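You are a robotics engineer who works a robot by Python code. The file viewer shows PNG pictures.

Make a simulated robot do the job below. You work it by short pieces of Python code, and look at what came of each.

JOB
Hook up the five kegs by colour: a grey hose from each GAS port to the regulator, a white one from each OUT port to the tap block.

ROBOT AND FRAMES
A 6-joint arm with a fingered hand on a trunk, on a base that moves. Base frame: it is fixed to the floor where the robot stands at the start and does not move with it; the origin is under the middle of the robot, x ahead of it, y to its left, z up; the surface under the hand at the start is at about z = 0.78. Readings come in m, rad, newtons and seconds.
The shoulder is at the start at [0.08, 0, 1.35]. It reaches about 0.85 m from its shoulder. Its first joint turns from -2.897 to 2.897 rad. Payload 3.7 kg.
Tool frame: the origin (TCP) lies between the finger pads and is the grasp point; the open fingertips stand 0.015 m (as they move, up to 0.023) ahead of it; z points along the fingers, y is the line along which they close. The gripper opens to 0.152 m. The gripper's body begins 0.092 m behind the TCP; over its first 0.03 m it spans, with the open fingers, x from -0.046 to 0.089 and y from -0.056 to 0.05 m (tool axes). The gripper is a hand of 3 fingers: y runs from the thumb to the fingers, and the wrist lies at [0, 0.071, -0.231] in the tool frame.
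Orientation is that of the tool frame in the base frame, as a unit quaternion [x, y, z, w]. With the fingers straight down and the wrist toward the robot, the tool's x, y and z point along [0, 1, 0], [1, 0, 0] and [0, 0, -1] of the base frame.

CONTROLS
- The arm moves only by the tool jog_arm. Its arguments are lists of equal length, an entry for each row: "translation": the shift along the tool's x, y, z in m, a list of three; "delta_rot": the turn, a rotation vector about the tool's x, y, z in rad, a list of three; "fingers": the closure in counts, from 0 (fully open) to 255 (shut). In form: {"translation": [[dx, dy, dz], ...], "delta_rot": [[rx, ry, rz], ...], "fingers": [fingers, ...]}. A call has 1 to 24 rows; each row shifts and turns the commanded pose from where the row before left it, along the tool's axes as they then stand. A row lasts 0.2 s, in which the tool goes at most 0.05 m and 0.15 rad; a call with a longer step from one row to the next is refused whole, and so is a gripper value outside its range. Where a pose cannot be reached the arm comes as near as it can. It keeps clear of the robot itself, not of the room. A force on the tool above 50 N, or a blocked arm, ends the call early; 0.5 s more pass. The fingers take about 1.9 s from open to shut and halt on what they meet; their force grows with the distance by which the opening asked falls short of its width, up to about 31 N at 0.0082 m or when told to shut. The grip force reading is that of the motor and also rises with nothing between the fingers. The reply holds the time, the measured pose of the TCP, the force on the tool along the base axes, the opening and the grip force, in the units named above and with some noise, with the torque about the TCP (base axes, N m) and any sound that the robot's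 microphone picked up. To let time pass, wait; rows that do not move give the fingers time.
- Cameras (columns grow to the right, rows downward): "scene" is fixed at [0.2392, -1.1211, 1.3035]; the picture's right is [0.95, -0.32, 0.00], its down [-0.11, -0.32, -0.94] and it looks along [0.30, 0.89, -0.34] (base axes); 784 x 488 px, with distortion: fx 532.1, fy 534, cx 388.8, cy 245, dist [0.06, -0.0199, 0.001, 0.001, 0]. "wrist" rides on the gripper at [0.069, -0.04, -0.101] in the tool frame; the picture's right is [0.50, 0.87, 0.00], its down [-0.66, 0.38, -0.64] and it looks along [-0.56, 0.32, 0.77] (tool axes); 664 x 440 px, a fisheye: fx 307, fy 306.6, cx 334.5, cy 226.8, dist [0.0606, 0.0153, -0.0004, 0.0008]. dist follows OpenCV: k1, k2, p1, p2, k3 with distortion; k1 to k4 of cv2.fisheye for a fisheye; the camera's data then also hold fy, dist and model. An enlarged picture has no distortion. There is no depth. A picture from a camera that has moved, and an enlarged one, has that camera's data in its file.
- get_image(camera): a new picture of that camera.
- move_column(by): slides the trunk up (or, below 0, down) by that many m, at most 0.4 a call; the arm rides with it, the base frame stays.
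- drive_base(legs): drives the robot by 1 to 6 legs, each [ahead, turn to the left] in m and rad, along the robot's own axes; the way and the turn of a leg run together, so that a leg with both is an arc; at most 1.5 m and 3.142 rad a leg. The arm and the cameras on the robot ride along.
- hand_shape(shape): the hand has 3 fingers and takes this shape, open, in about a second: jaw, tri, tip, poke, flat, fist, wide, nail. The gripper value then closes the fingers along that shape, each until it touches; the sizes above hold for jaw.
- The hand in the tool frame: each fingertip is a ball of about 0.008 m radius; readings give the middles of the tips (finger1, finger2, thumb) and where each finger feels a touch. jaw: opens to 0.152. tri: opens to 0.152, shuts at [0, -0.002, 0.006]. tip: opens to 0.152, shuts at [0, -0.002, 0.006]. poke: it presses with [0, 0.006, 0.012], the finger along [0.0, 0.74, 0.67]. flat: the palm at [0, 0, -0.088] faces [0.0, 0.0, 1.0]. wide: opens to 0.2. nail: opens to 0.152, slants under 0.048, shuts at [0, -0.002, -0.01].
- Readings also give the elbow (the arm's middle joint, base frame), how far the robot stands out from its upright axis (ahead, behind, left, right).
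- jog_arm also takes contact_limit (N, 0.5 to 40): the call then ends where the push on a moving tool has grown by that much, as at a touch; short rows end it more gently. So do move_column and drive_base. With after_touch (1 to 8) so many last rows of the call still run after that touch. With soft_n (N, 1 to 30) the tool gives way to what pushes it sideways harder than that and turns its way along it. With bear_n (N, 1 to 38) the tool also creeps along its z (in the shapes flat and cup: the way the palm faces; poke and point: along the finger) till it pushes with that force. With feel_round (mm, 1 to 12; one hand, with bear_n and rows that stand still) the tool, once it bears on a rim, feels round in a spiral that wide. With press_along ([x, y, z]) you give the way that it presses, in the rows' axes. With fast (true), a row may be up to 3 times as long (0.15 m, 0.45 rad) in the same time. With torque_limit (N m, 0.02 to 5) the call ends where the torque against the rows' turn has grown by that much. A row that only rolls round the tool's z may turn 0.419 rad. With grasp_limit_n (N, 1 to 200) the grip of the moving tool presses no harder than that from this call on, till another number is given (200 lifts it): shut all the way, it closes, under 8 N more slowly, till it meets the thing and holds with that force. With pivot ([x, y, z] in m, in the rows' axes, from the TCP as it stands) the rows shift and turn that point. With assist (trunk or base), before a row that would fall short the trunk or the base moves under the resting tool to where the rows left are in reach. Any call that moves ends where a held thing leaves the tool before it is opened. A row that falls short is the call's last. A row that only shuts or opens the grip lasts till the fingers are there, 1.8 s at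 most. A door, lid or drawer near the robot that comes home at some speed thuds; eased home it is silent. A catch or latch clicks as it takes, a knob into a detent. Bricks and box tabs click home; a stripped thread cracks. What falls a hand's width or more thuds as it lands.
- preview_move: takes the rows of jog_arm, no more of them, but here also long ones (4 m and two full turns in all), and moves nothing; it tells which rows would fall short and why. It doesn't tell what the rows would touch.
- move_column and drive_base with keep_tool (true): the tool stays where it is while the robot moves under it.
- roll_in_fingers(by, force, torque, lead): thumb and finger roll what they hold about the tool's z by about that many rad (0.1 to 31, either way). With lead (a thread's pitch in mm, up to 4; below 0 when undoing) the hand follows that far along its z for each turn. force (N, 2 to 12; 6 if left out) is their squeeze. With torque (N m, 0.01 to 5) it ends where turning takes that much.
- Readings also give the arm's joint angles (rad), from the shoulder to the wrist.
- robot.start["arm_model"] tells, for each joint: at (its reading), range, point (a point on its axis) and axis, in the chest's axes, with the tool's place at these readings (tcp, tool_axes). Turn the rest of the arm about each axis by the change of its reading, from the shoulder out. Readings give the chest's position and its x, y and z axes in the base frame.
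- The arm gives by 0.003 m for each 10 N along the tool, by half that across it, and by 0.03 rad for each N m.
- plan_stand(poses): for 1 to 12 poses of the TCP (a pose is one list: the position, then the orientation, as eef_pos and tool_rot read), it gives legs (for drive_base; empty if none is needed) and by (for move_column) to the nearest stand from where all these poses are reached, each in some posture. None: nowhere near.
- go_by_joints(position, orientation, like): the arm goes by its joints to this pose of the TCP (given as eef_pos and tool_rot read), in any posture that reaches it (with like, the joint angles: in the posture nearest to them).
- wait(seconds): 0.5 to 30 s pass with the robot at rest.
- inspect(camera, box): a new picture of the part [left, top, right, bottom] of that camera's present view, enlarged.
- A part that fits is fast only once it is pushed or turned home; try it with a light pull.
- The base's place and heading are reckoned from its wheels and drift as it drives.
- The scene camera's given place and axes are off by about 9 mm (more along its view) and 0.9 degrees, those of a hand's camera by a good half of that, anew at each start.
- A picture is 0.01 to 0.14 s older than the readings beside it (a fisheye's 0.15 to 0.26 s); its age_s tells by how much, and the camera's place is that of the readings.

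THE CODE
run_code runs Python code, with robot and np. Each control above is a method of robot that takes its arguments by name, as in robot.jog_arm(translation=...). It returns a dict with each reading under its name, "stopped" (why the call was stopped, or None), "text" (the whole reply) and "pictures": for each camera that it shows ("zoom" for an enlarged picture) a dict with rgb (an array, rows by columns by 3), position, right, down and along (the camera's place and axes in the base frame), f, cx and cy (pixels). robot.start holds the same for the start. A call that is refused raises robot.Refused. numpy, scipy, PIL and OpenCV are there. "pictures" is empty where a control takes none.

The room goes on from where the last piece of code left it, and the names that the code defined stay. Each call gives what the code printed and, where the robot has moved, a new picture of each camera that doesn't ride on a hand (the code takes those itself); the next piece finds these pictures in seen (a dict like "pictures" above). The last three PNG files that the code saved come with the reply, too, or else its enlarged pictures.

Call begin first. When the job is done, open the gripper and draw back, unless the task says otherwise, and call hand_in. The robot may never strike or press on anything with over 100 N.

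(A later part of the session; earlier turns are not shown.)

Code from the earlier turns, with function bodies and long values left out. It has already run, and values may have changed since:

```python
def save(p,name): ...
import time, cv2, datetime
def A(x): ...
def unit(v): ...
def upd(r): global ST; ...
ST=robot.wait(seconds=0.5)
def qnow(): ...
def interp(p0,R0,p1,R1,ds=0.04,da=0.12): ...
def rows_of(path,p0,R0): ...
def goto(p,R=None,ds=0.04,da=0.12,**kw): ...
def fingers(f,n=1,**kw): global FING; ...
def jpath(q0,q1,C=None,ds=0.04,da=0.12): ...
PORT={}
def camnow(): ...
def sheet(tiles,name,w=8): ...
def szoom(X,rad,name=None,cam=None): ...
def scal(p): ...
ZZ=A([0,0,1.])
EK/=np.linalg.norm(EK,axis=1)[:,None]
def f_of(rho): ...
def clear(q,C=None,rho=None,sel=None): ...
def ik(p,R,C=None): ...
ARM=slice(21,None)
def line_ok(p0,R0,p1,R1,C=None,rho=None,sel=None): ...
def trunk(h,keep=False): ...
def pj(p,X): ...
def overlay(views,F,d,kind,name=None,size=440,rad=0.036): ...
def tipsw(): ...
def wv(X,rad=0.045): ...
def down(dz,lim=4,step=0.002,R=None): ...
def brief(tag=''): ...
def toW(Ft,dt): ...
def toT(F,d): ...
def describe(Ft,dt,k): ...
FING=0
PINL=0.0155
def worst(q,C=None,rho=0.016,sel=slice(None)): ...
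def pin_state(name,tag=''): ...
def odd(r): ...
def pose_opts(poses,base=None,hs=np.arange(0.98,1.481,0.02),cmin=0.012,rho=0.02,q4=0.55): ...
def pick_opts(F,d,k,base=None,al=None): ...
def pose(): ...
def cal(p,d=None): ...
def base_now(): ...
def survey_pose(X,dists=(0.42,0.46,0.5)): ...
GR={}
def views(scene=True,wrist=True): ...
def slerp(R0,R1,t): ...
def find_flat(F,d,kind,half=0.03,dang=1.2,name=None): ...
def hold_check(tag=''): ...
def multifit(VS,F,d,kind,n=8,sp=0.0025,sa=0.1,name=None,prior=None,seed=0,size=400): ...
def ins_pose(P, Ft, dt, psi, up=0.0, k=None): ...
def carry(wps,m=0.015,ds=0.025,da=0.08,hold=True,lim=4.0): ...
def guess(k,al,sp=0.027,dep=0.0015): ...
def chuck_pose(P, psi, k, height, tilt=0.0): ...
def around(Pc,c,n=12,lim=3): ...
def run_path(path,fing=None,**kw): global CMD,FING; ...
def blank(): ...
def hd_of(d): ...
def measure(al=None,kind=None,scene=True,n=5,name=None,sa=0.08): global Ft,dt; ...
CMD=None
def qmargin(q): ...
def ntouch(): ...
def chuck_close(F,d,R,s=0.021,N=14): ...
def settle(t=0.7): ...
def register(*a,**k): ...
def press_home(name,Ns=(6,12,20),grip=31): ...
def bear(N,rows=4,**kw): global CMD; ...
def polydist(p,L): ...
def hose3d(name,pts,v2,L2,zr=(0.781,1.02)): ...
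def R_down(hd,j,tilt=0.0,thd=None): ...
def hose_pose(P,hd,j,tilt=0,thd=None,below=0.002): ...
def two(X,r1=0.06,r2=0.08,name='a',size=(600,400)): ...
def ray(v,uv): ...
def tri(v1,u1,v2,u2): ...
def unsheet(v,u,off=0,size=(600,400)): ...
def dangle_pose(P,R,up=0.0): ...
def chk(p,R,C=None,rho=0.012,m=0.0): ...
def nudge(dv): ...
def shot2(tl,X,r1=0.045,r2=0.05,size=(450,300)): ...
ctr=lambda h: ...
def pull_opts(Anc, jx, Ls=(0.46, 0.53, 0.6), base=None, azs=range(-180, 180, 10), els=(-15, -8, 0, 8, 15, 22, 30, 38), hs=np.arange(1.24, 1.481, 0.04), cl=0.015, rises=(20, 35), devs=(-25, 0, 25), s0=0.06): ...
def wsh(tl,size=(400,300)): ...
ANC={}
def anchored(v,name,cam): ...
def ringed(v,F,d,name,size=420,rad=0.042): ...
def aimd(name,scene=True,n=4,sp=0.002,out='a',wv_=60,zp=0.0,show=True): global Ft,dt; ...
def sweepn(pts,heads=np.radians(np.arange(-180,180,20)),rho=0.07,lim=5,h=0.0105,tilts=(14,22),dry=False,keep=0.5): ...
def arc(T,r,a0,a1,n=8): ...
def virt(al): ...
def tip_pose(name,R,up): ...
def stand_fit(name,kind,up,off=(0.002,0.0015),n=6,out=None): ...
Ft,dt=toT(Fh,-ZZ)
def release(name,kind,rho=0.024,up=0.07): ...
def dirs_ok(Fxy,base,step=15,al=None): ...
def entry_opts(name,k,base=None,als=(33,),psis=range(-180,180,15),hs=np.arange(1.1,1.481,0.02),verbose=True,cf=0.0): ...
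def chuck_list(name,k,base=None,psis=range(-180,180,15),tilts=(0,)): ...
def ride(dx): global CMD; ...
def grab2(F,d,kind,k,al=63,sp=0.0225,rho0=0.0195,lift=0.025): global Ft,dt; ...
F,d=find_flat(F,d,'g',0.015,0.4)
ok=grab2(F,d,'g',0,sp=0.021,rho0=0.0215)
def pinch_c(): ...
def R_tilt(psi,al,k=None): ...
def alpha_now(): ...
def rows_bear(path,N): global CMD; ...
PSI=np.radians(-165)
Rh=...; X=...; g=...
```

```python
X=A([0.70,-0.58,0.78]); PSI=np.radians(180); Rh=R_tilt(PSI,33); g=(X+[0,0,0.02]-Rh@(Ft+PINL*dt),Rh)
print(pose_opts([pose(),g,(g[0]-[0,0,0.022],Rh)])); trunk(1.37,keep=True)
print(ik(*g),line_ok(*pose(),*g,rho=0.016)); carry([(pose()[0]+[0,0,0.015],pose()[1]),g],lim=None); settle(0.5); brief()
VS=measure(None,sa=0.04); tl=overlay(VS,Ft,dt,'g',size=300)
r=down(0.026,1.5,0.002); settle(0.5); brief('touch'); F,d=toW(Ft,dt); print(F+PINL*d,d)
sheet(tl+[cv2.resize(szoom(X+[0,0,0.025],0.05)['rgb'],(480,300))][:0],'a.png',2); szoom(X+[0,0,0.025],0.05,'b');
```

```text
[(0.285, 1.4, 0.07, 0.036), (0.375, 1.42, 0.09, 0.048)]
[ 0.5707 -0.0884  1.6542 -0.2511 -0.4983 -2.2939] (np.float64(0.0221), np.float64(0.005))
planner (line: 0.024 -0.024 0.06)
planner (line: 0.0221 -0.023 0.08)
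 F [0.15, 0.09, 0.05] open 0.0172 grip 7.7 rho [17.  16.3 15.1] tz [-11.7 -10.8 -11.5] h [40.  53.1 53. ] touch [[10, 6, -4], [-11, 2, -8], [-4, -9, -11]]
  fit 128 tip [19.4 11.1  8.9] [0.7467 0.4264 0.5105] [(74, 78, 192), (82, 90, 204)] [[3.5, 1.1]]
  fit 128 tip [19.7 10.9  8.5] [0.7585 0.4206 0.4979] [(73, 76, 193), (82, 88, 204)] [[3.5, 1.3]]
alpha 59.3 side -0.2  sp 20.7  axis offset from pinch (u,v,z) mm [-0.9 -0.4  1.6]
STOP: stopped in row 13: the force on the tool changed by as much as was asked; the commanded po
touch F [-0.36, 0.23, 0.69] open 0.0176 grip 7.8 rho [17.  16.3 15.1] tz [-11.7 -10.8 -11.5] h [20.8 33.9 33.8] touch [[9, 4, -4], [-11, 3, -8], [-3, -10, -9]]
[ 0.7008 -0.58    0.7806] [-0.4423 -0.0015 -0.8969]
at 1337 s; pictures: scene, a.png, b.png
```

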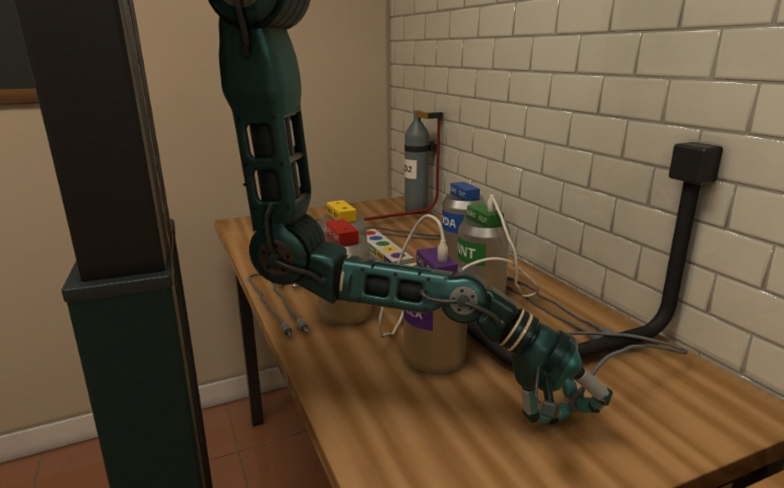

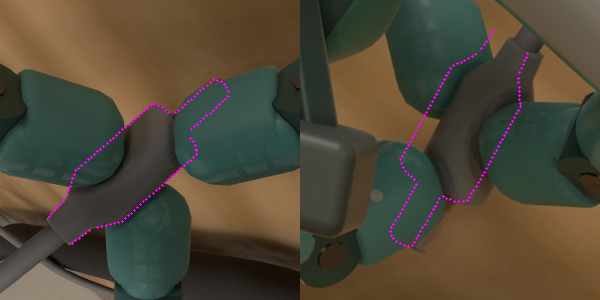

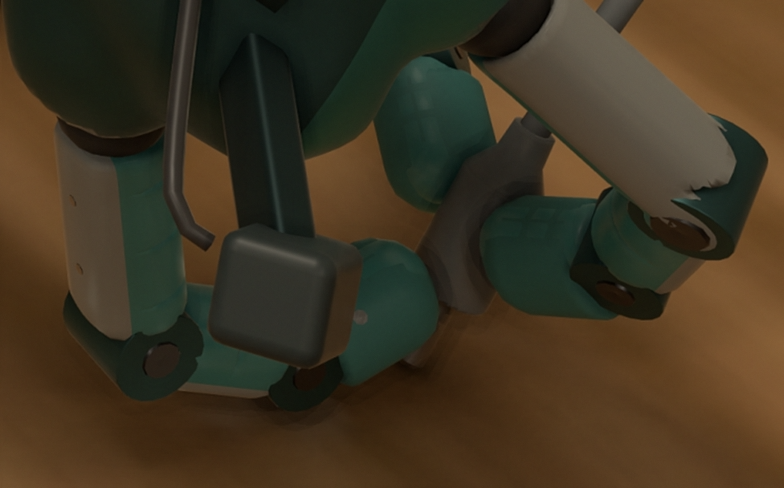

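```python
def rock(Tip,psi,al_hand,N=2.0,n=12,lean=0.0):
    # pinch point swings over the pin's tip (fixed at Tip) while the hand turns to al_hand
    Ct,s=pinch_c(); L=s+PINL; p,R=pose(); d0=unit(Tip-(p+R@Ct)); d1=unit(-ZZ+np.tan(np.radians(lean))*A([np.cos(psi),np.sin(psi),0])); R1=R_tilt(psi,al_hand); path=[]; z0=(p+R@Ct)[2]-(Tip-L*d0)[2]
    for t in np.linspace(0,1,n+1)[1:]:
        d=unit((1-t)*d0+t*d1); Rt=slerp(R,R1,t); path.append((Tip-L*d+z0*ZZ-Rt@Ct,Rt))
    q=ik(*path[-1]); print('end q',q.round(2),round(qmargin(q),2))
    r=rows_bear(path,N); print(r['stopped'],odd(r)); return path[-1][1].T@d1,Ct,s
F,d=toW(Ft,dt); bear(2,3); d_,Ct,s=rock(F+PINL*d,PSI,24); settle(0.5); brief()
Ft,dt=Ct+s*d_,d_; VS=measure(None,sa=0.15,n=7,name='a'); szoom(X+[0,0,0.025],0.05,'b');
```

```text
end q [ 0.54 -0.06  1.65 -0.31 -0.66 -2.32] 0.1
None {}
 F [0.47, -0.23, 0.0] open 0.0172 grip 7.4 rho [17.  16.3 15.1] tz [-11.7 -10.8 -11.5] h [22.3 31.7 31.9] touch [[9, 5, -5], [-12, 2, -11], [-3, -9, -12]]
  fit 140 tip [13.7  9.7 12. ] [0.6451 0.4523 0.6158] [(69, 80, 193), (80, 92, 200)] [[1.0, 1.9]]
  fit 60 tip [ 7.8 10.2 17.9] [0.4326 0.4368 0.7887] [(37, 43, 175), (30, 41, 180)] [[1.2, 1.4]]
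alpha 51.9 side 4.0  sp 18.1  axis offset from pinch (u,v,z) mm [-1.8 -1.2  2.5]
at 1342 s; pictures: scene, a.png, b.png
```

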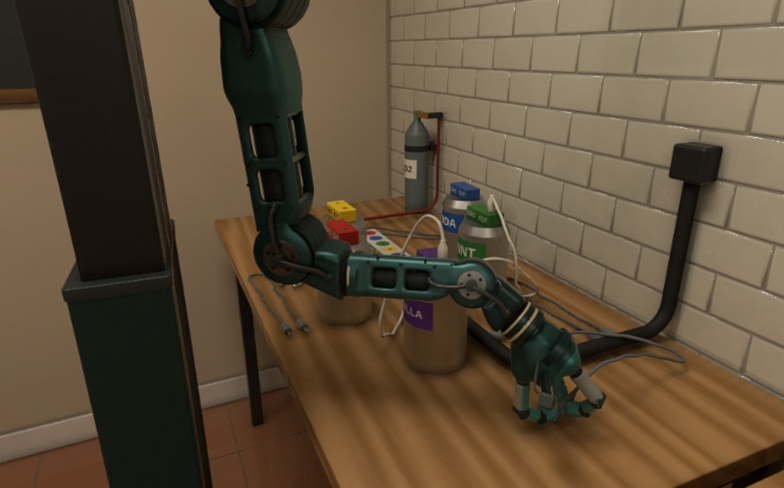

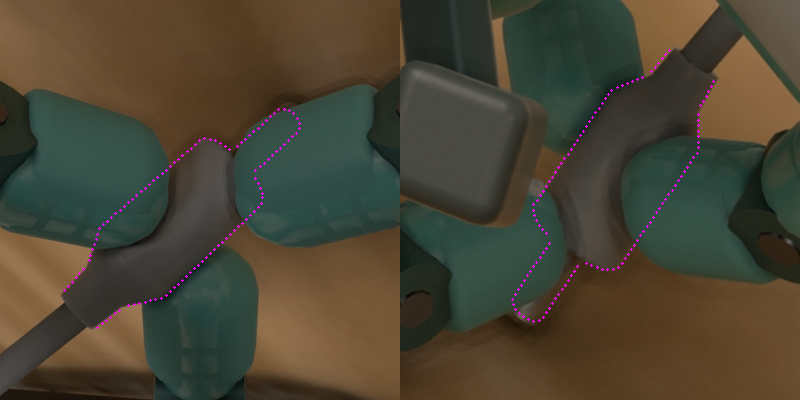

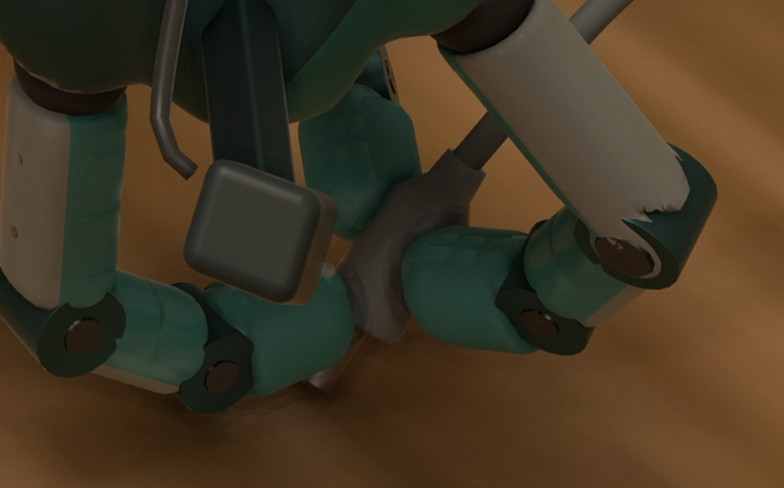

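```python
Ft,dt=guess(0,57,0.0235,0.0005); describe(Ft,dt,0)
NAME='gas_purple'; PSI=np.radians(-150); Rv=R_tilt(PSI,33); g=tip_pose(NAME,Rv,0.05)
nudge([0,0,0.02]); trunk(1.46); hold_check(); b=base_now(); dx=-0.195; sh=-dx*A([np.cos(b[2]),np.sin(b[2]),0])
def jmove(goal,m=0.02,**kw):
    q1=ik(*goal); q0=qnow(); assert q1 is not None and qmargin(q1)>-0.02,q1
    c=min(clear(q0+(q1-q0)*t,None,0.017) for t in np.linspace(0.1,1,19)); print('jmove clearance %.3f'%c,'dq',(q1-q0).round(2)); assert c>m
    r=run_path(jpath(q0,q1,ds=0.03,da=0.1),**kw); assert not r['stopped']
p,R=pose(); carry([(A([0.75,-0.52,1.03]),R)],lim=3); brief()
jmove((g[0]+sh,Rv),0.04); hold_check(); brief()
ride(dx); hold_check(); brief()
save(camnow(),'b.png'); szoom(PORT[NAME]+[0,0,0.03],0.1,'c');
```

```text
alpha 57.0 side 0.0  sp 22.2  axis offset from pinch (u,v,z) mm [-3.7 -0.4  5.7]
 F [-0.2, 0.6, 0.5] open 0.0173 grip 8.1 rho [17.  16.3 15.1] tz [-11.7 -10.8 -11.5] h [253.2 262.6 262.8] touch [[9, 5, -5], [-10, 3, -11], [-4, -10, -10]]
jmove clearance 0.115 dq [-0.34 -0.04  0.03  0.18  0.2  -0.09]
 F [0.3, -0.8, -0.6] open 0.0173 grip 8.0 rho [17.  16.3 15.1] tz [-11.7 -10.8 -11.5] h [269.4 282.4 282.5] touch [[9, 5, -6], [-11, 3, -11], [-3, -11, -10]]
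ride clearance 0.029910184411977292
None {} [ 0.0589 -0.3898  0.0255]
 F [0.13, 0.71, 0.12] open 0.015 grip 7.8 rho [14.5 15.9 15. ] tz [-10.3 -10.2  -9.9] h [270.6 282.9 282.1] touch [[8, 4, -3], [-11, 3, -10], [-3, -10, -10]]
at 1358 s; pictures: scene, b.png, c.png
```

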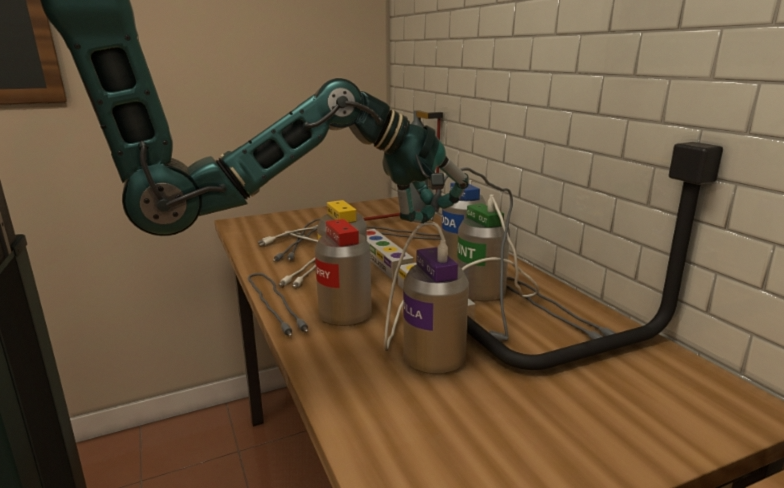

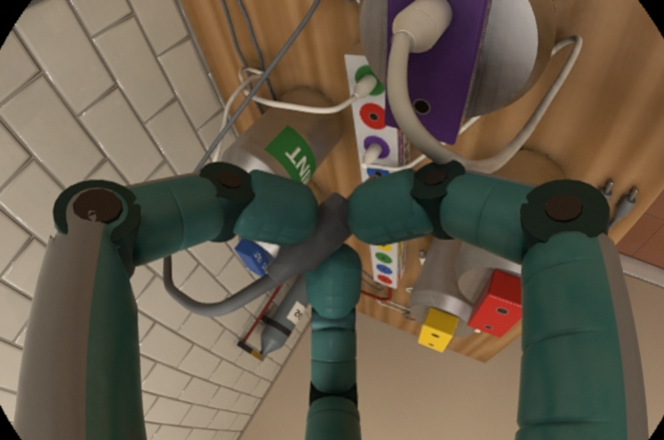

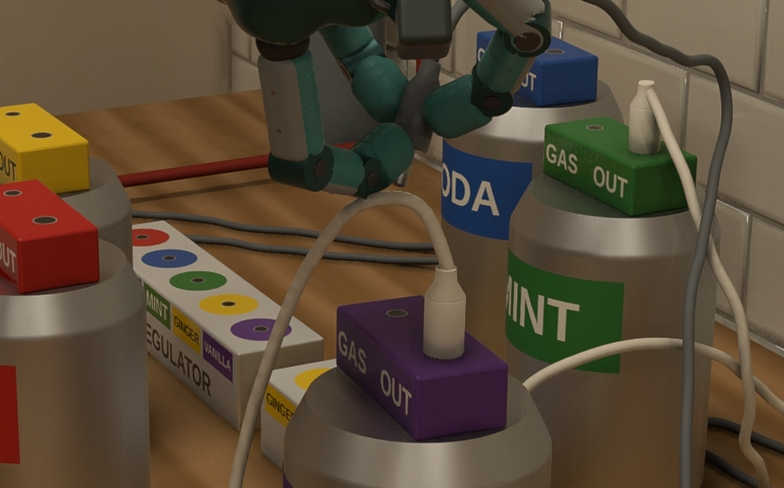

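```python
def hose3d2(v1,pts,v2,L2,rng=(0.5,1.3)):
    out=[]; L2=A(L2)*1.0
    for uv in pts:
        o,d=ray(v1,uv); C=o+np.arange(rng[0],rng[1],0.001)[:,None]*d; ok=(C-v2['position'])@v2['along']>0.02; C=C[ok]; u2=pj(v2,C)
        dd=A([polydist(p,L2) for p in u2]); i=dd.argmin(); out.append(C[i]); print(uv,np.round((C[i]-PORT[NAME])*1000),round(dd[i],1))
    return A(out)
zs=scal(szoom(PORT[NAME]+[0,0,0.03],0.1)); w=cal(camnow())
Hh=hose3d2(zs,[(445,268),(432,225),(400,197),(360,205),(320,250),(280,330),(240,470)],w,[(402,38),(398,100),(420,145),(460,165),(500,165),(540,120),(578,45)],(0.75,1.0))
def grip_prior(w=1.0,x0=0.0013):
    k=GR['k']; t=A(ST['fingertips']); pin=np.mean([t[i] for i in range(3) if i!=k],0); v=np.cross([0,0,1],EK[k])
    def pr(F,d):
        s=(F-pin)@d; off=F-s*d-pin; wv_=unit(np.cross(v,d)); wv_=wv_*np.sign(wv_[2])
        return w*A([(off@v)*1200,(off@wv_-x0)*900,(d@v)*15])
    return pr
def measure2(scene=True,n=6,sa=0.1,name=None,x0=0.0013,w=1.0):
    global Ft,dt
    VS=views(scene=scene); Ft,dt=multifit(VS,Ft,dt,GR['kind'],n=n,sa=sa,name=name,prior=grip_prior(w,x0)); describe(Ft,dt,GR['k']); return VS
def nom2(k,al,sp=0.019,x=0.0013):
    t=A(ST['fingertips']); pin=np.mean([t[i] for i in range(3) if i!=k],0); a=np.radians(al); d=np.cos(a)*A([0,0,1.])+np.sin(a)*EK[k]; w=-np.cos(a)*EK[k]+np.sin(a)*A([0,0,1.])
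    return pin+x*w+sp*d,d
Ft,dt=nom2(0,50); VS=measure2(name='a'); pin_state(NAME); print(np.round((tipsw()-PORT[NAME])*1000))
```

```text
(445, 268) [  3. -43.  35.] 0.4
(432, 225) [ -3. -44.  54.] 0.1
(400, 197) [-12. -32.  63.] 0.1
(360, 205) [-25. -23.  58.] 0.5
(320, 250) [-41. -20.  40.] 0.1
(280, 330) [-49.   5.  -2.] 0.0
(240, 470) [-66.   7. -64.] 0.2
  fit 137 tip [16.3  8.9 10.2] [0.7193 0.4167 0.5558] [(60, 68, 192), (78, 89, 193)] [[-0.5, -0.3]]
  fit 135 tip [16.3  8.9 10.2] [0.7194 0.4162 0.556 ] [(57, 67, 193), (79, 90, 193)] [[-0.5, -0.3]]
alpha 56.2 side 0.1  sp 17.6  axis offset from pinch (u,v,z) mm [-1.2 -0.8  1.9]
 tip xy [ 0.7 -1.9] depth -56.5 tilt 23.2 F [-0.15, -0.06, 0.43] grip 8.0 0.015 []
[[-6. -6. 76.]
 [ 3. 16. 88.]
 [16. -7. 87.]]
at 1358 s; pictures: scene, a.png
```

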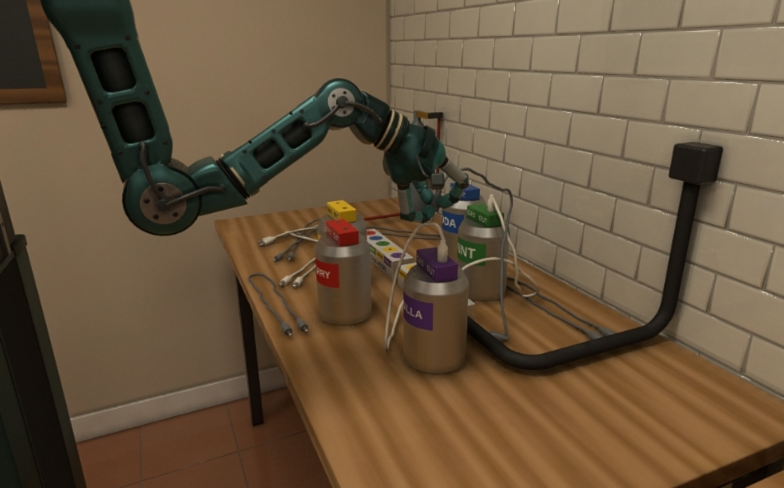

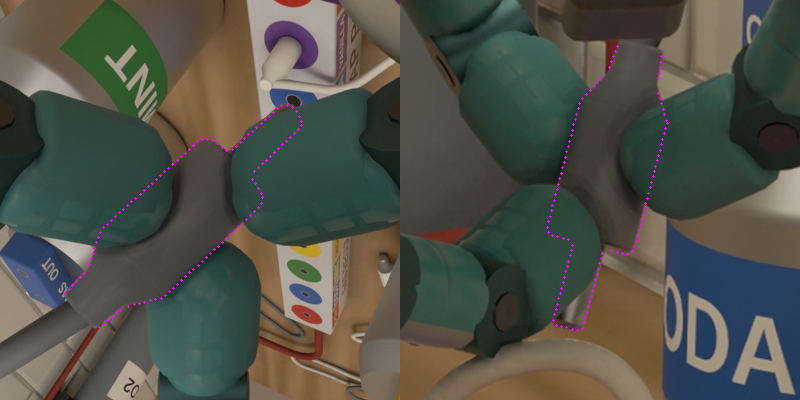

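```python
def aim2(name,scene=True,n=5,sa=0.05,sp=0.002,out='a',x0=0.0013,w=1.0,trust=0.0,show=True,fresh=True):
    global Ft,dt
    settle(0.6); F,d=toW(Ft,dt); P=PORT[name]; mid=(F+P)/2+[0,0,0.008]; rad=0.035+0.5*np.linalg.norm(F-P)
    vs=[wv(mid,rad)]+([scal(szoom(mid,rad))] if scene else [])
    vs=[anchored(v,name,c) if fresh else anchored0(v,name,c) for v,c in zip(vs,'ws')]
    print('  anchors',{k[1]:np.round(x[:2]*1000,1).tolist() for k,x in ANC.items() if k[0]==name})
    gp=grip_prior(w,x0); p,R=pose(); off=ANC.get((name,'w'),np.zeros(3)); d0=d.copy()
    pr=lambda F,d:np.r_[gp(R.T@(F+off-p),R.T@d),(d-d0)*12*trust]
    F,d=multifit(vs,F,d,GR['kind'],n=n,sa=sa,sp=sp,prior=pr)
    Ft,dt=toT(F+off,d); describe(Ft,dt,GR['k']); e=F+PINL*d-P; print('  tip-port',np.round(e*1000,1),'tilt %.1f'%np.degrees(np.arccos(-d[2])))
    if show: sheet([ringed(v,F,d,name) for v in vs],out+'.png',len(vs))
    return e
def anchored0(v,name,cam):
    X=PORT[name]
    if (name,cam) not in ANC: return v
    q=dict(v); dl=pj(v,(X+ANC[name,cam])[None])[0]-pj(v,X[None])[0]; q['cx']+=dl[0]; q['cy']+=dl[1]; return q
def PH(name): return PORT[name]+ANC.get((name,'w'),np.zeros(3))   # the port where the hand's own camera sees it
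def tip_pose(name,R,up): return PH(name)+up*ZZ-R@(Ft+PINL*dt),R
g=tip_pose(NAME,Rv,0.028); goto(*g,ds=0.005,contact_limit=3); e=aim2(NAME,show=False)
g=tip_pose(NAME,Rv,0.008); goto(*g,ds=0.004,contact_limit=3); e=aim2(NAME); brief()
```

```text
anchors {'w': [1.9, 0.1], 's': [1.9, 1.9]}
  fit 115 tip [ 578.6 -345.4 1004.5] [-0.3524 -0.2091 -0.9122] [(55, 62, 193), (62, 82, 193)] [[-0.4, 0.9]]
  fit 113 tip [ 578.6 -345.5 1004.5] [-0.3532 -0.2104 -0.9116] [(54, 61, 193), (61, 82, 193)] [[-0.3, 0.9]]
alpha 57.2 side -0.1  sp 16.5  axis offset from pinch (u,v,z) mm [-1.2 -0.6  1.9]
  tip-port [-2.6 -1.  29.8] tilt 24.2
  anchors {'w': [1.0, -0.2], 's': [1.9, 1.9]}
  fit 106 tip [ 582.1 -343.3  980.7] [-0.3396 -0.1853 -0.9221] [(51, 60, 192), (55, 72, 195)] [[0.3, -0.2]]
  fit 105 tip [ 582.1 -343.3  980.7] [-0.3399 -0.1857 -0.9219] [(51, 60, 192), (54, 71, 195)] [[0.3, -0.2]]
alpha 55.6 side 0.6  sp 17.8  axis offset from pinch (u,v,z) mm [-0.7  0.1  1. ]
  tip-port [0.9 1.2 6. ] tilt 22.8
 F [-0.28, 0.34, 0.32] open 0.015 grip 7.4 rho [14.5 15.9 15. ] tz [-10.3 -10.2  -9.9] h [220.1 232.2 231.6] touch [[8, 5, -3], [-11, 3, -10], [-3, -10, -8]]
at 1363 s; pictures: scene, a.png
```

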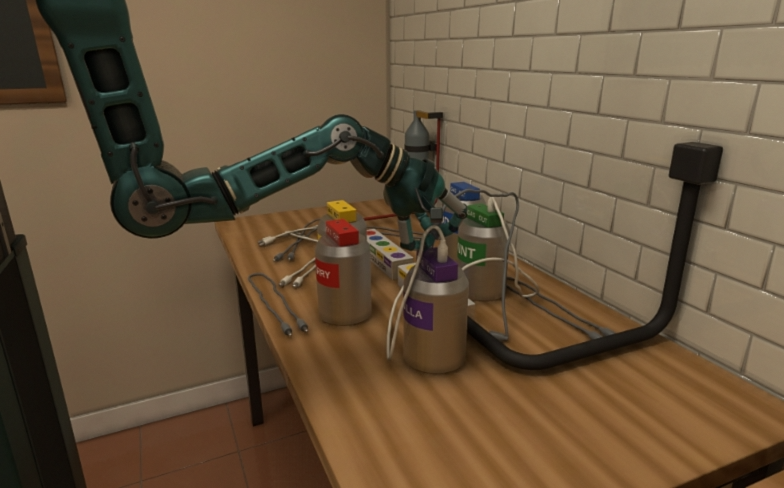

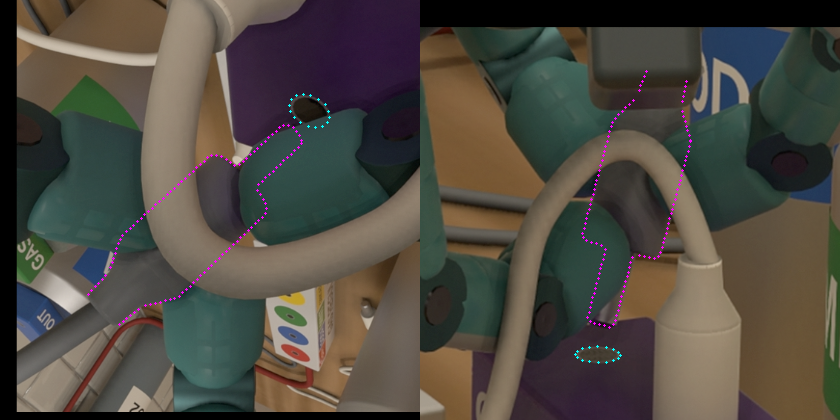

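```python
def tipnow(name): F,d=toW(Ft,dt); return (F+PINL*d-PH(name))*1000
def to_mouth(name,R,depth=0.004,lim=2.0,bias=(0,0,0)):
    for i in range(3):
        g=tip_pose(name,R,0.004); g=(g[0]+A(bias),R); run_path(interp(*pose(),*g,0.004)); settle(0.5); e=tipnow(name)-A(bias)*1000
        if np.linalg.norm(e[:2])<0.8: break
    print('above',e.round(1)); g=tip_pose(name,R,-depth); r=run_path(interp(*pose(),g[0]+A(bias),R,0.001),contact_limit=lim); settle(0.5); print('mouth',tipnow(name).round(1)); brief()
to_mouth(NAME,Rv); two(PORT[NAME]+[0,0,0.012],0.03,0.035);
```

```text
above [0.6 0.3 5.5]
STOP: stopped in row 10: the force on the tool changed by as much as was asked; the commanded po
mouth [-0.3 -0.6 -3.4]
 F [-0.38, 0.43, 0.05] open 0.0151 grip 7.6 rho [14.7 15.9 15. ] tz [-11.  -10.2  -9.9] h [211.2 222.8 222.1] touch [[8, 4, -5], [-11, 2, -8], [-3, -10, -8]]
at 1369 s; pictures: scene, a.png
```

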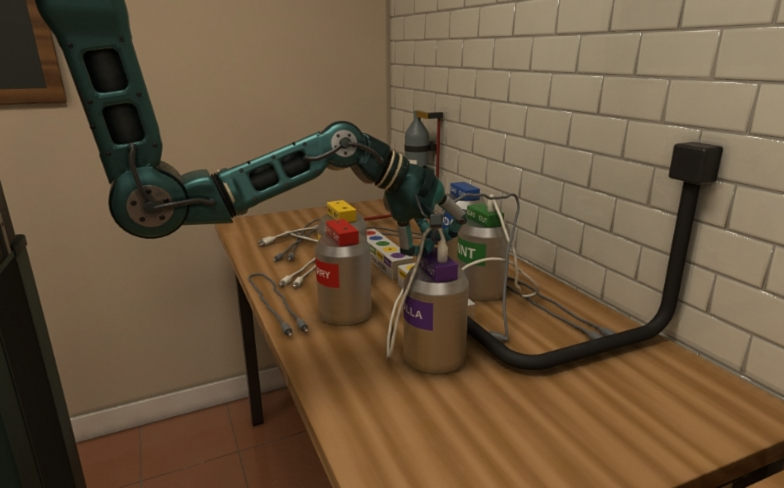

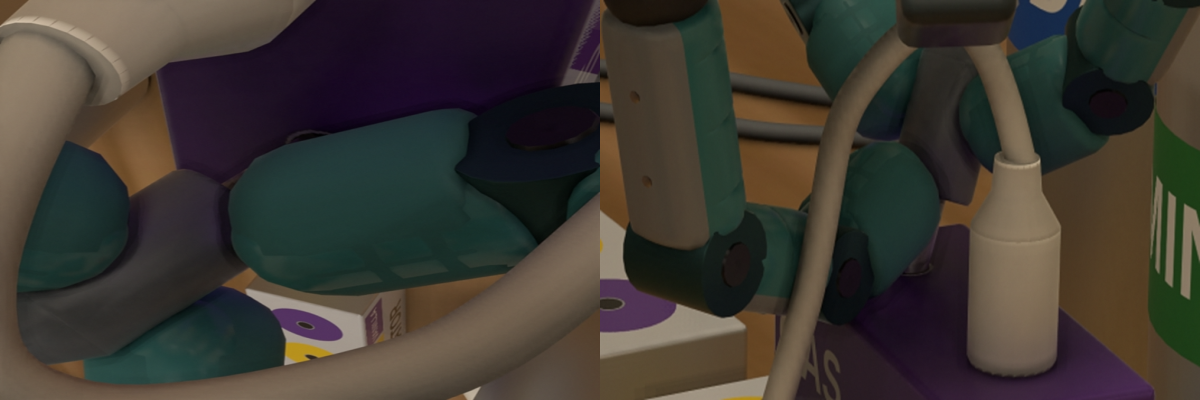

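```python
fingers(255,2,grasp_limit_n=7); bear(2.5,3); brief(); F,d=toW(Ft,dt); Tip=F+PINL*d; print(tipnow(NAME))
Tip[:2]=0.5*(Tip[:2]+PH(NAME)[:2]); d_,Ct,s=rock(Tip,PSI,25,N=2.5,n=14); settle(0.5); brief()
Ft,dt=Ct+s*d_,d_; print(tipnow(NAME))
two(PORT[NAME]+[0,0,0.015],0.035,0.04);
```

```text
F [-0.29, 0.22, 1.99] open 0.0142 grip 7.1 rho [13.8 15.9 15. ] tz [-10.9 -10.2  -9.9] h [211.  222.2 221.5] touch [[8, 4, -4], [-11, 2, -8], [-2, -10, -8]]
[-0.576  -0.5645 -4.0211]
end q [-0.07  0.03  1.93 -0.3  -1.03 -2.35] 0.23
None {}
 F [2.36, 1.78, 2.47] open 0.0131 grip 6.9 rho [ 8.7 16.3 15. ] tz [-13.3  -9.2  -9.9] h [219.5 222.8 223.3] touch [None, [-11, 2, -6], [-3, -10, -8]]
[ 1.0135  1.9619 -5.0062]
at 1374 s; pictures: scene, a.png
```

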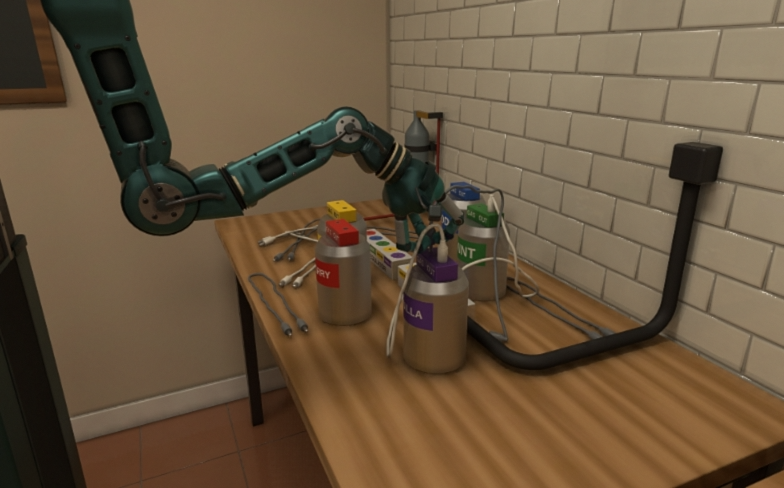

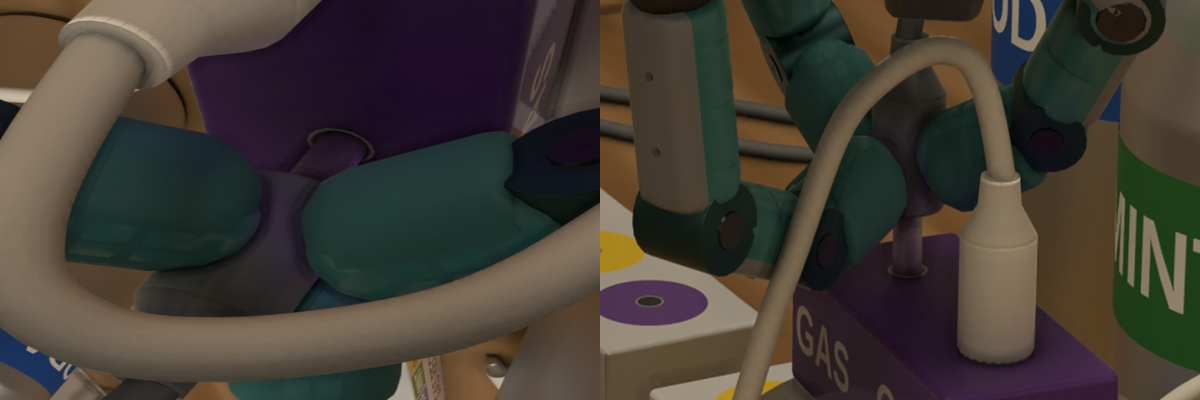

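```python
def relieve(n=2,gain=0.00045):
    for i in range(n):
        f=A(ST['mean force'])[:2]
        if np.linalg.norm(f)<0.9: break
        nudge([*np.clip(f*gain,-0.0012,0.0012),0]); settle(0.5)
relieve(); brief(); z0=pose()[0][2]
for N in (4,6):
    r=bear(N,6); print(N,round((z0-pose()[0][2])*1000,1),ST['mean force']); 
    if z0-pose()[0][2]>0.0045: break
brief(); print(tipnow(NAME))
two(PORT[NAME]+[0,0,0.015],0.035,0.04);
```

```text
F [1.19, 0.65, 1.41] open 0.0125 grip 3.3 rho [10.8 16.3 15.5] tz [-12.2  -9.2  -9. ] h [216.6 221.7 221.5] touch [None, [-11, 3, -8], [-3, -11, -8]]
4 2.3 [1.59, 0.44, 2.58]
6 3.2 [1.79, 0.47, 4.88]
 F [1.79, 0.47, 4.88] open 0.0116 grip 7.3 rho [ 8.4 16.3 15. ] tz [-13.9  -9.2  -9.2] h [215.9 218.5 218.7] touch [None, [-11, 3, -7], [-2, -10, -7]]
[ 1.5731  2.6509 -9.2979]
at 1379 s; pictures: scene, a.png
```

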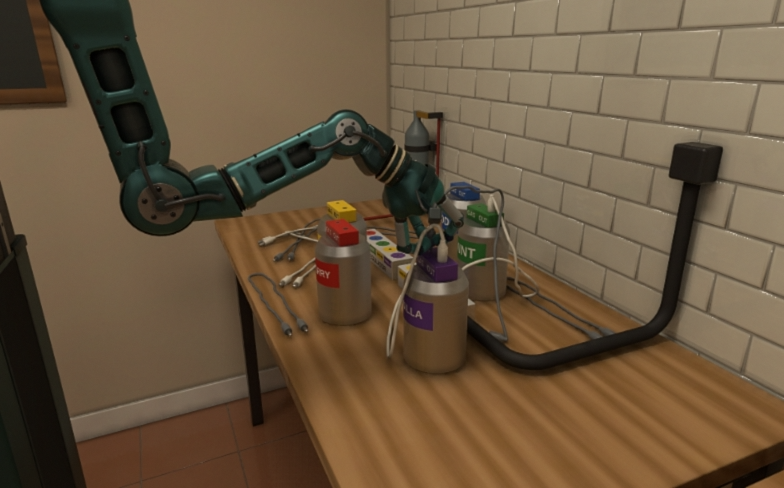

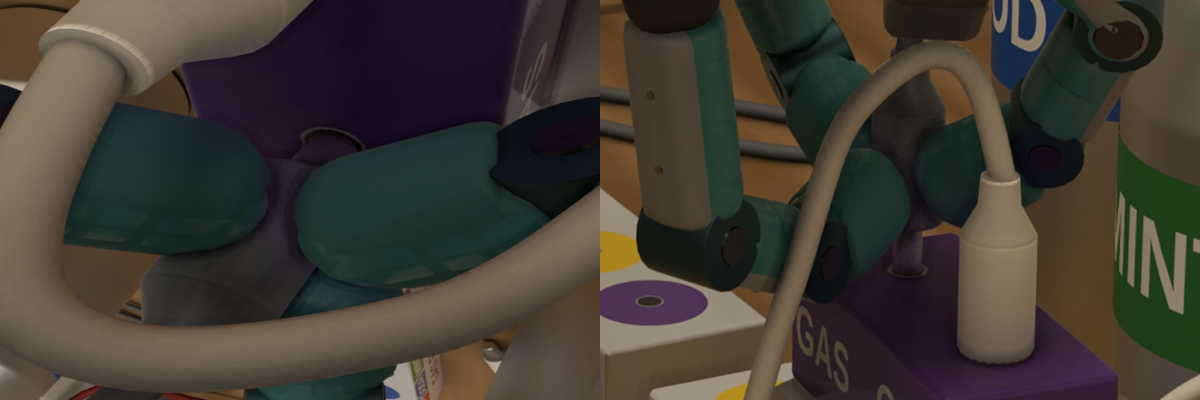

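```python
F,d=toW(Ft,dt); Tip=F+PINL*d+A([0.0008,0.0003,0]); d_,Ct,s=rock(Tip,PSI,13,N=3,n=8); settle(0.5); Ft,dt=Ct+s*d_,d_; brief(); relieve(); brief()
z0=pose()[0][2]; fingers(255,2,grasp_limit_n=16); r=bear(8,6); print(round((z0-pose()[0][2])*1000,1)); brief(); print(tipnow(NAME))
two(PORT[NAME]+[0,0,0.015],0.035,0.04);
```

```text
end q [-0.13  0.16  1.84 -0.37 -1.25 -2.41] 0.4
None {}
 F [2.16, 1.8, 2.52] open 0.0109 grip 6.8 rho [ 8.4 16.3 15.3] tz [-13.9  -9.2  -9.6] h [219.5 218.4 218.8] touch [None, [-11, 2, -5], [-4, -10, -6]]
 F [0.96, 0.39, 2.38] open 0.0109 grip 6.8 rho [ 8.4 16.3 15.3] tz [-13.9  -9.2  -9.6] h [219.4 218.2 218.6] touch [None, [-11, 3, -6], [-3, -10, -6]]
2.2
 F [0.46, 0.0, 6.49] open 0.0107 grip 15.9 rho [ 7.4 16.3 15. ] tz [-14.8  -9.2  -9.1] h [218.1 216.1 215.9] touch [[1, -1, -8], [-10, 2, -4], [-3, -10, -5]]
[  3.128    3.6504 -11.9792]
at 1385 s; pictures: scene, a.png
```

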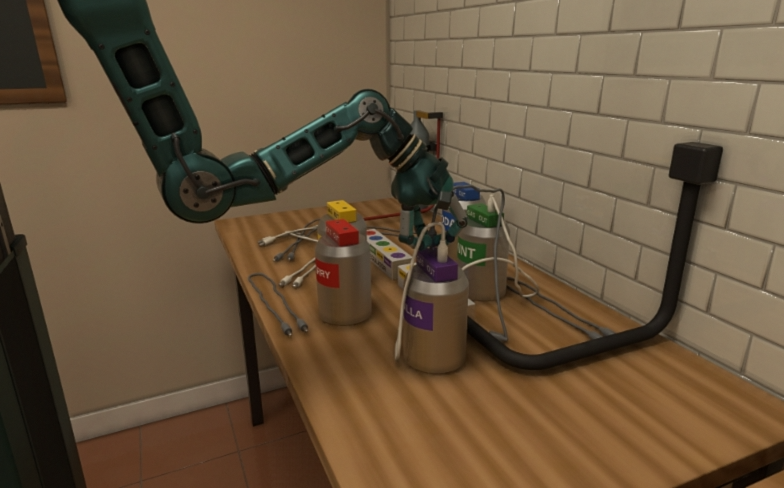

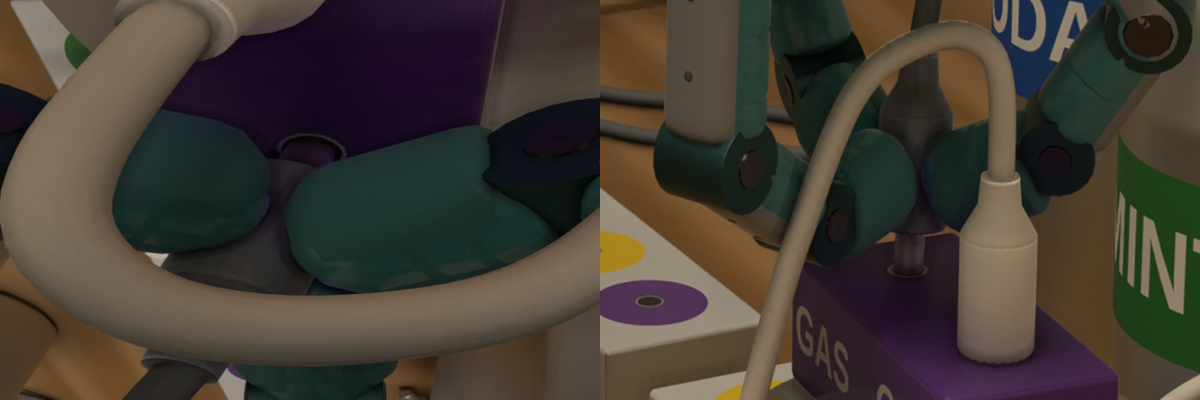

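```python
def regrip(name,kind,psi,up=0.0075,rho=0.024,s=0.0205):
    global Ft,dt
    bear(1.5,3); fingers(f_of(rho),2,grasp_limit_n=5); settle(0.5); brief('open')
    Pa=PH(name); c=chuck_pose(Pa,psi,GR['k'],up+s); print('chuck pose',worst(ik(*c),None,rho),round(qmargin(ik(*c)),2)); chk(*c,rho=rho) if False else None
    r=around(Pa+[0,0,up+s],c,8,3); settle(0.6); brief('upright')
    return two(PORT[name]+[0,0,0.02],0.04,0.045)
regrip(NAME,'g',PSI); F,d=stand_fit(NAME,'g',0.0075,ANC[NAME,'w'][:2],out='b'); print((F-0.021*d-pose()[0])*1000)
```

```text
open F [-0.08, 0.5, 0.03] open 0.0328 grip 0.1 rho [24.  24.4 23.2] tz [ -9.9  -9.8 -10. ] h [209.9 217.6 217.5] touch []
chuck pose (0, 9, 0.0192) 0.45
upright F [-0.1, 0.58, 0.03] open 0.0325 grip 0.0 rho [24.  24.4 23.2] tz [ -9.9  -9.8 -10. ] h [223.9 224.2 224.1] touch []
  fit 91 tip [ 584.6 -342.5  966.9] [-0.0532 -0.0189 -0.9984] [(91, 95, 142)] []
  fit 37 tip [ 583.7 -349.3  966.8] [-0.0281  0.0073 -0.9996] [(37, 48, 132)] []
standing [4.2 2.3 7.6] [-0.053 -0.019 -0.998]
[4.5854 2.747  9.1241]
at 1391 s; pictures: scene, a.png, b.png
```

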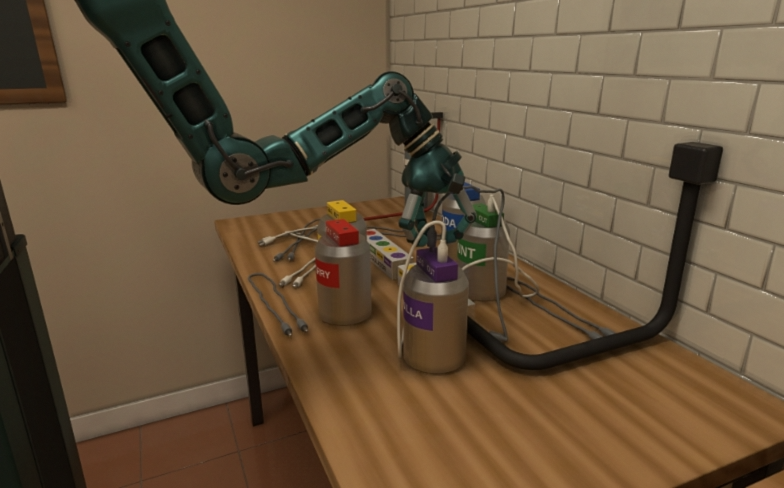

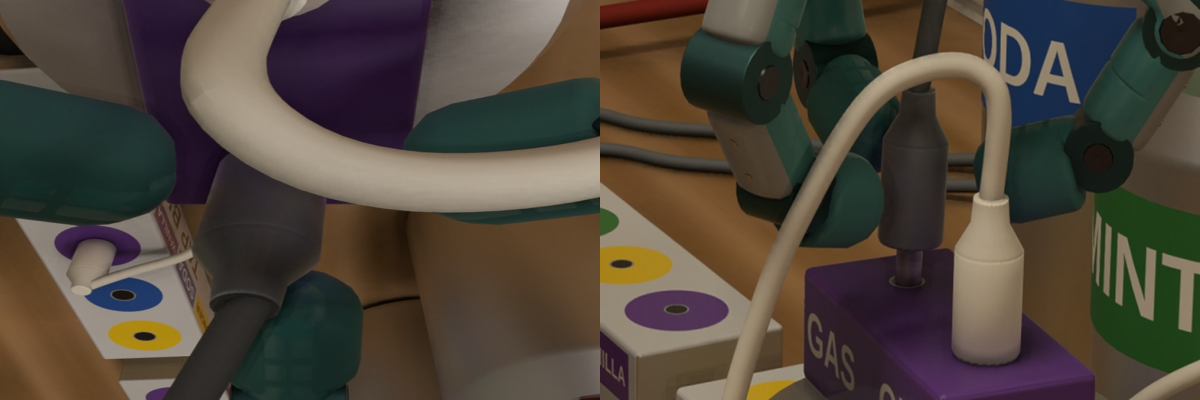

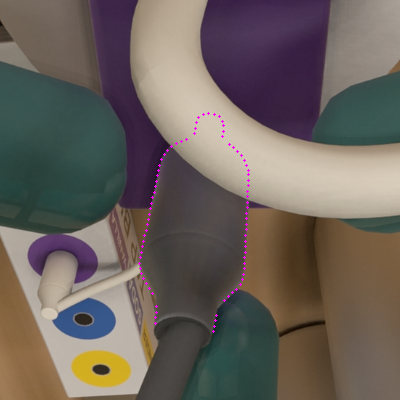

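```python
def finish(name,kind,F,d,s=0.0205):
    global Ft,dt
    Fh=F+0.009*d; Fh[2]=F[2]; R=pose()[1]
    ok=chuck_close(Fh,-ZZ,R,s,14); Ft,dt=toT(Fh,-ZZ); assert ok,'chuck'
    sn=press_home(name); print('SNAP' if sn else 'no snap'); return sn
sn=finish(NAME,'g',F,d)
if sn: t=release(NAME,'g'); sheet([t],'a.png',1)
szoom(PORT[NAME]+[0,0,0.0],0.12,'b');
```

```text
chuck F [-0.82, 0.54, 0.22] open 0.0112 grip 4.1 rho [13.1 14.5 15. ] tz [ -9.3  -9.1 -10.4] h [223.7 223.7 224.8] touch [[5, 2, -8], [-9, 4, -10], [0, -9, -10]]
chuck F [-0.99, 0.35, -0.15] open 0.0102 grip 9.9 rho [13.1 14.5 13.6] tz [ -9.3 -10.2  -9.9] h [223.6 224.7 224.2] touch [[5, 5, -6], [-8, 4, -10], [0, -8, -11]]
6N tip xy [4.4 2. ] depth 11.8 tilt 0.0 F [-3.33, 0.31, 3.23] grip 31.6 0.0096 []
12N tip xy [4.6 1.6] depth 13.4 tilt 0.4 F [-4.96, -0.66, 9.61] grip 31.2 0.0098 []
20N tip xy [ 4.1 -0.3] depth 19.6 tilt 0.7 F [-6.0, -1.25, 15.74] grip 31.5 0.0103 ['heard: snap']
    {'heard': 'snap'} None
pressed F [-6.0, -1.25, 15.74] open 0.0103 grip 31.5 rho [13.1 14.5 13. ] tz [-10.9  -9.9 -11.3] h [213.4 212.6 214.1] touch [[5, 4, -2], [-7, 5, -5], [0, -8, -7]]
eased tip xy [ 3.7 -0.3] depth 19.2 tilt 0.1 F [-4.28, -1.05, 6.75] grip 31.1 0.0097 []
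SNAP
open F [0.07, -0.01, -0.21] open 0.0332 grip 0.0 rho [23.9 24.9 23.2] tz [-10.6  -9.9  -9.3] h [214.7 214.2 213.4] touch []
up F [0.3, 0.7, -0.3] open 0.0318 grip 0.1 rho [24.5 24.9 23.2] tz [-8.  -9.9 -9.3] h [283.1 285.2 284.4] touch []
at 1407 s; pictures: scene, a.png, b.png
```

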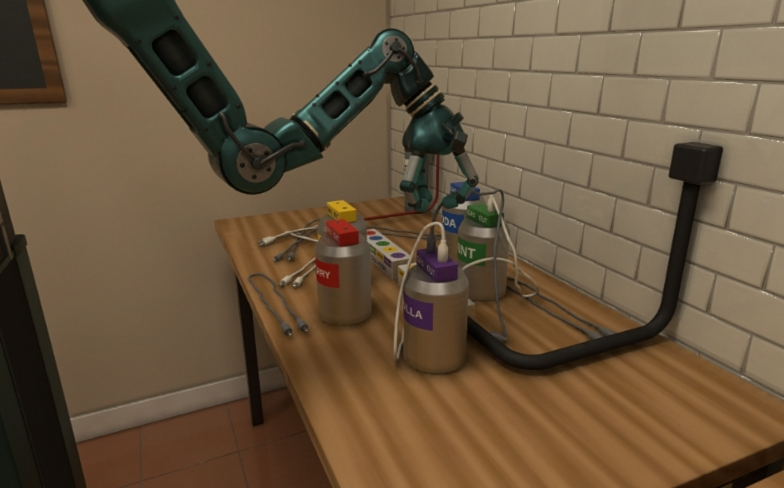

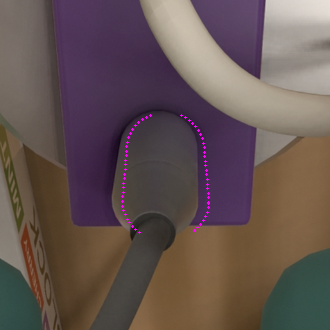

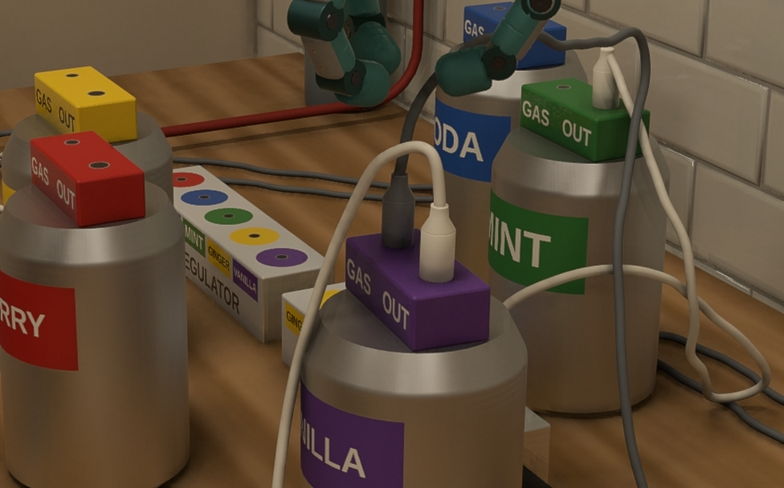

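```python
p,R=pose(); G=p+[-0.03,0,0.06]; chk(G,R); goto(G,R,ds=0.01,contact_limit=3); fingers(f_of(0.06))
survey_pose([0.70,-0.30,0.83]); register(); save(camnow(),'b.png'); zs=scal(szoom(A([0.70,-0.33,0.93]),0.2,'c')); w=cal(camnow()); print(base_now(),w['position'])
```

```text
register 7  shift mm [-1.9 -0.9 -0.2] rot -0.0015 resid max 0.22
[ 0.057  -0.3897  0.0239] [ 0.6955 -0.2979  1.2314]
at 1415 s; pictures: scene, b.png, c.png
```

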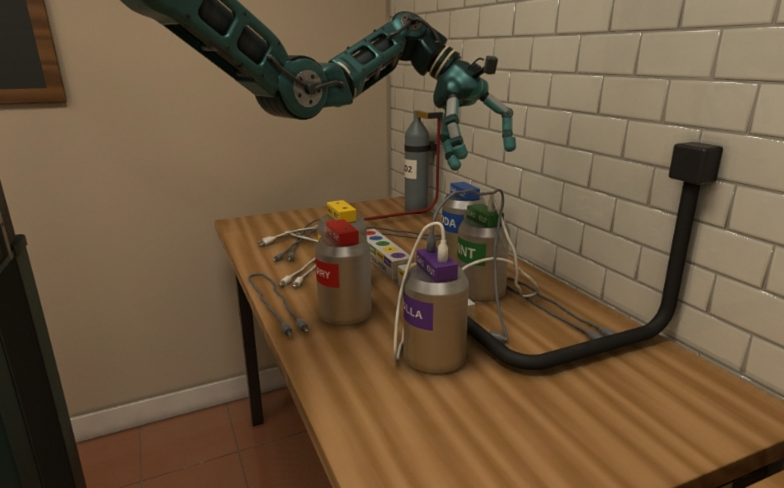

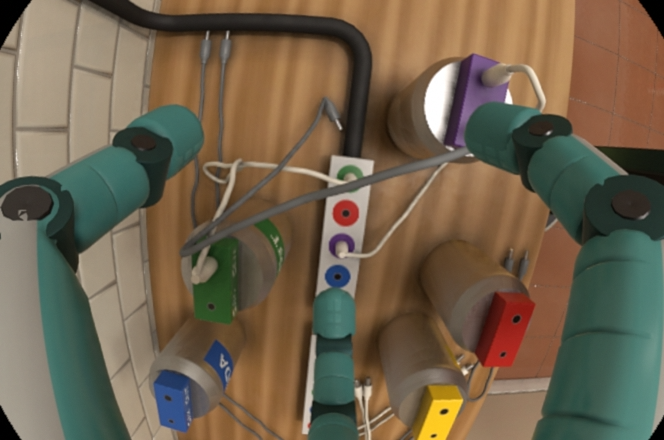

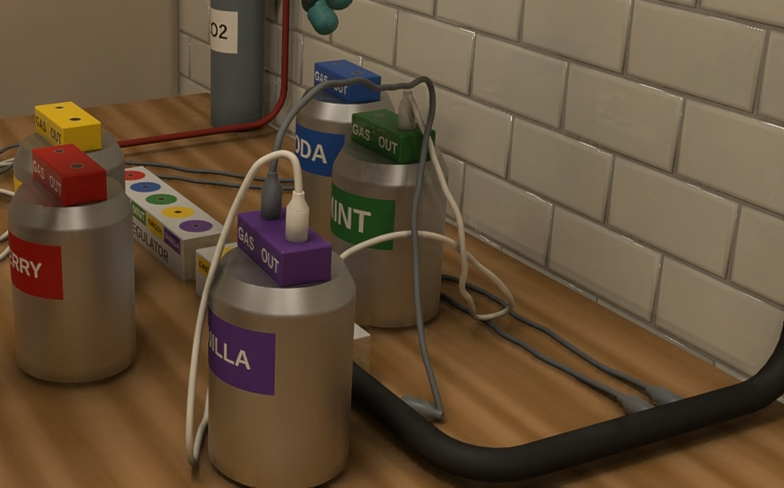

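```python
def hose3d2(v1,pts,v2,L2,rng=(0.5,1.5)):
    out=[]; L2=A(L2)*1.0
    for uv in pts:
        o,d=ray(v1,uv); C=o+np.arange(rng[0],rng[1],0.001)[:,None]*d; ok=((C-v2['position'])@v2['along']>0.02)&(C[:,2]>0.778); C=C[ok]; u2=pj(v2,C)
        dd=A([polydist(p,L2) for p in u2]); i=dd.argmin(); out.append(C[i]); print(uv,np.round(C[i],3),round(dd[i],1))
    return A(out)
Hh=hose3d2(zs,[(440,413),(432,380),(427,355),(422,330),(417,270),(417,200),(425,140),(430,85)],w,[(326,100),(315,122),(295,150),(270,178),(240,203),(210,225),(183,248)],(0.85,1.3))
blank()
```

```text
(440, 413) [ 0.729 -0.365  0.789] 2.0
(432, 380) [ 0.726 -0.353  0.814] 0.0
(427, 355) [ 0.728 -0.34   0.831] 0.0
(422, 330) [ 0.729 -0.327  0.848] 0.0
(417, 270) [ 0.763 -0.257  0.869] 0.0
(417, 200) [ 0.764 -0.246  0.932] 0.0
(425, 140) [ 0.782 -0.223  0.979] 0.1
(430, 85) [ 0.793 -0.208  1.025] 0.1
at 1415 s; pictures: a.png
```

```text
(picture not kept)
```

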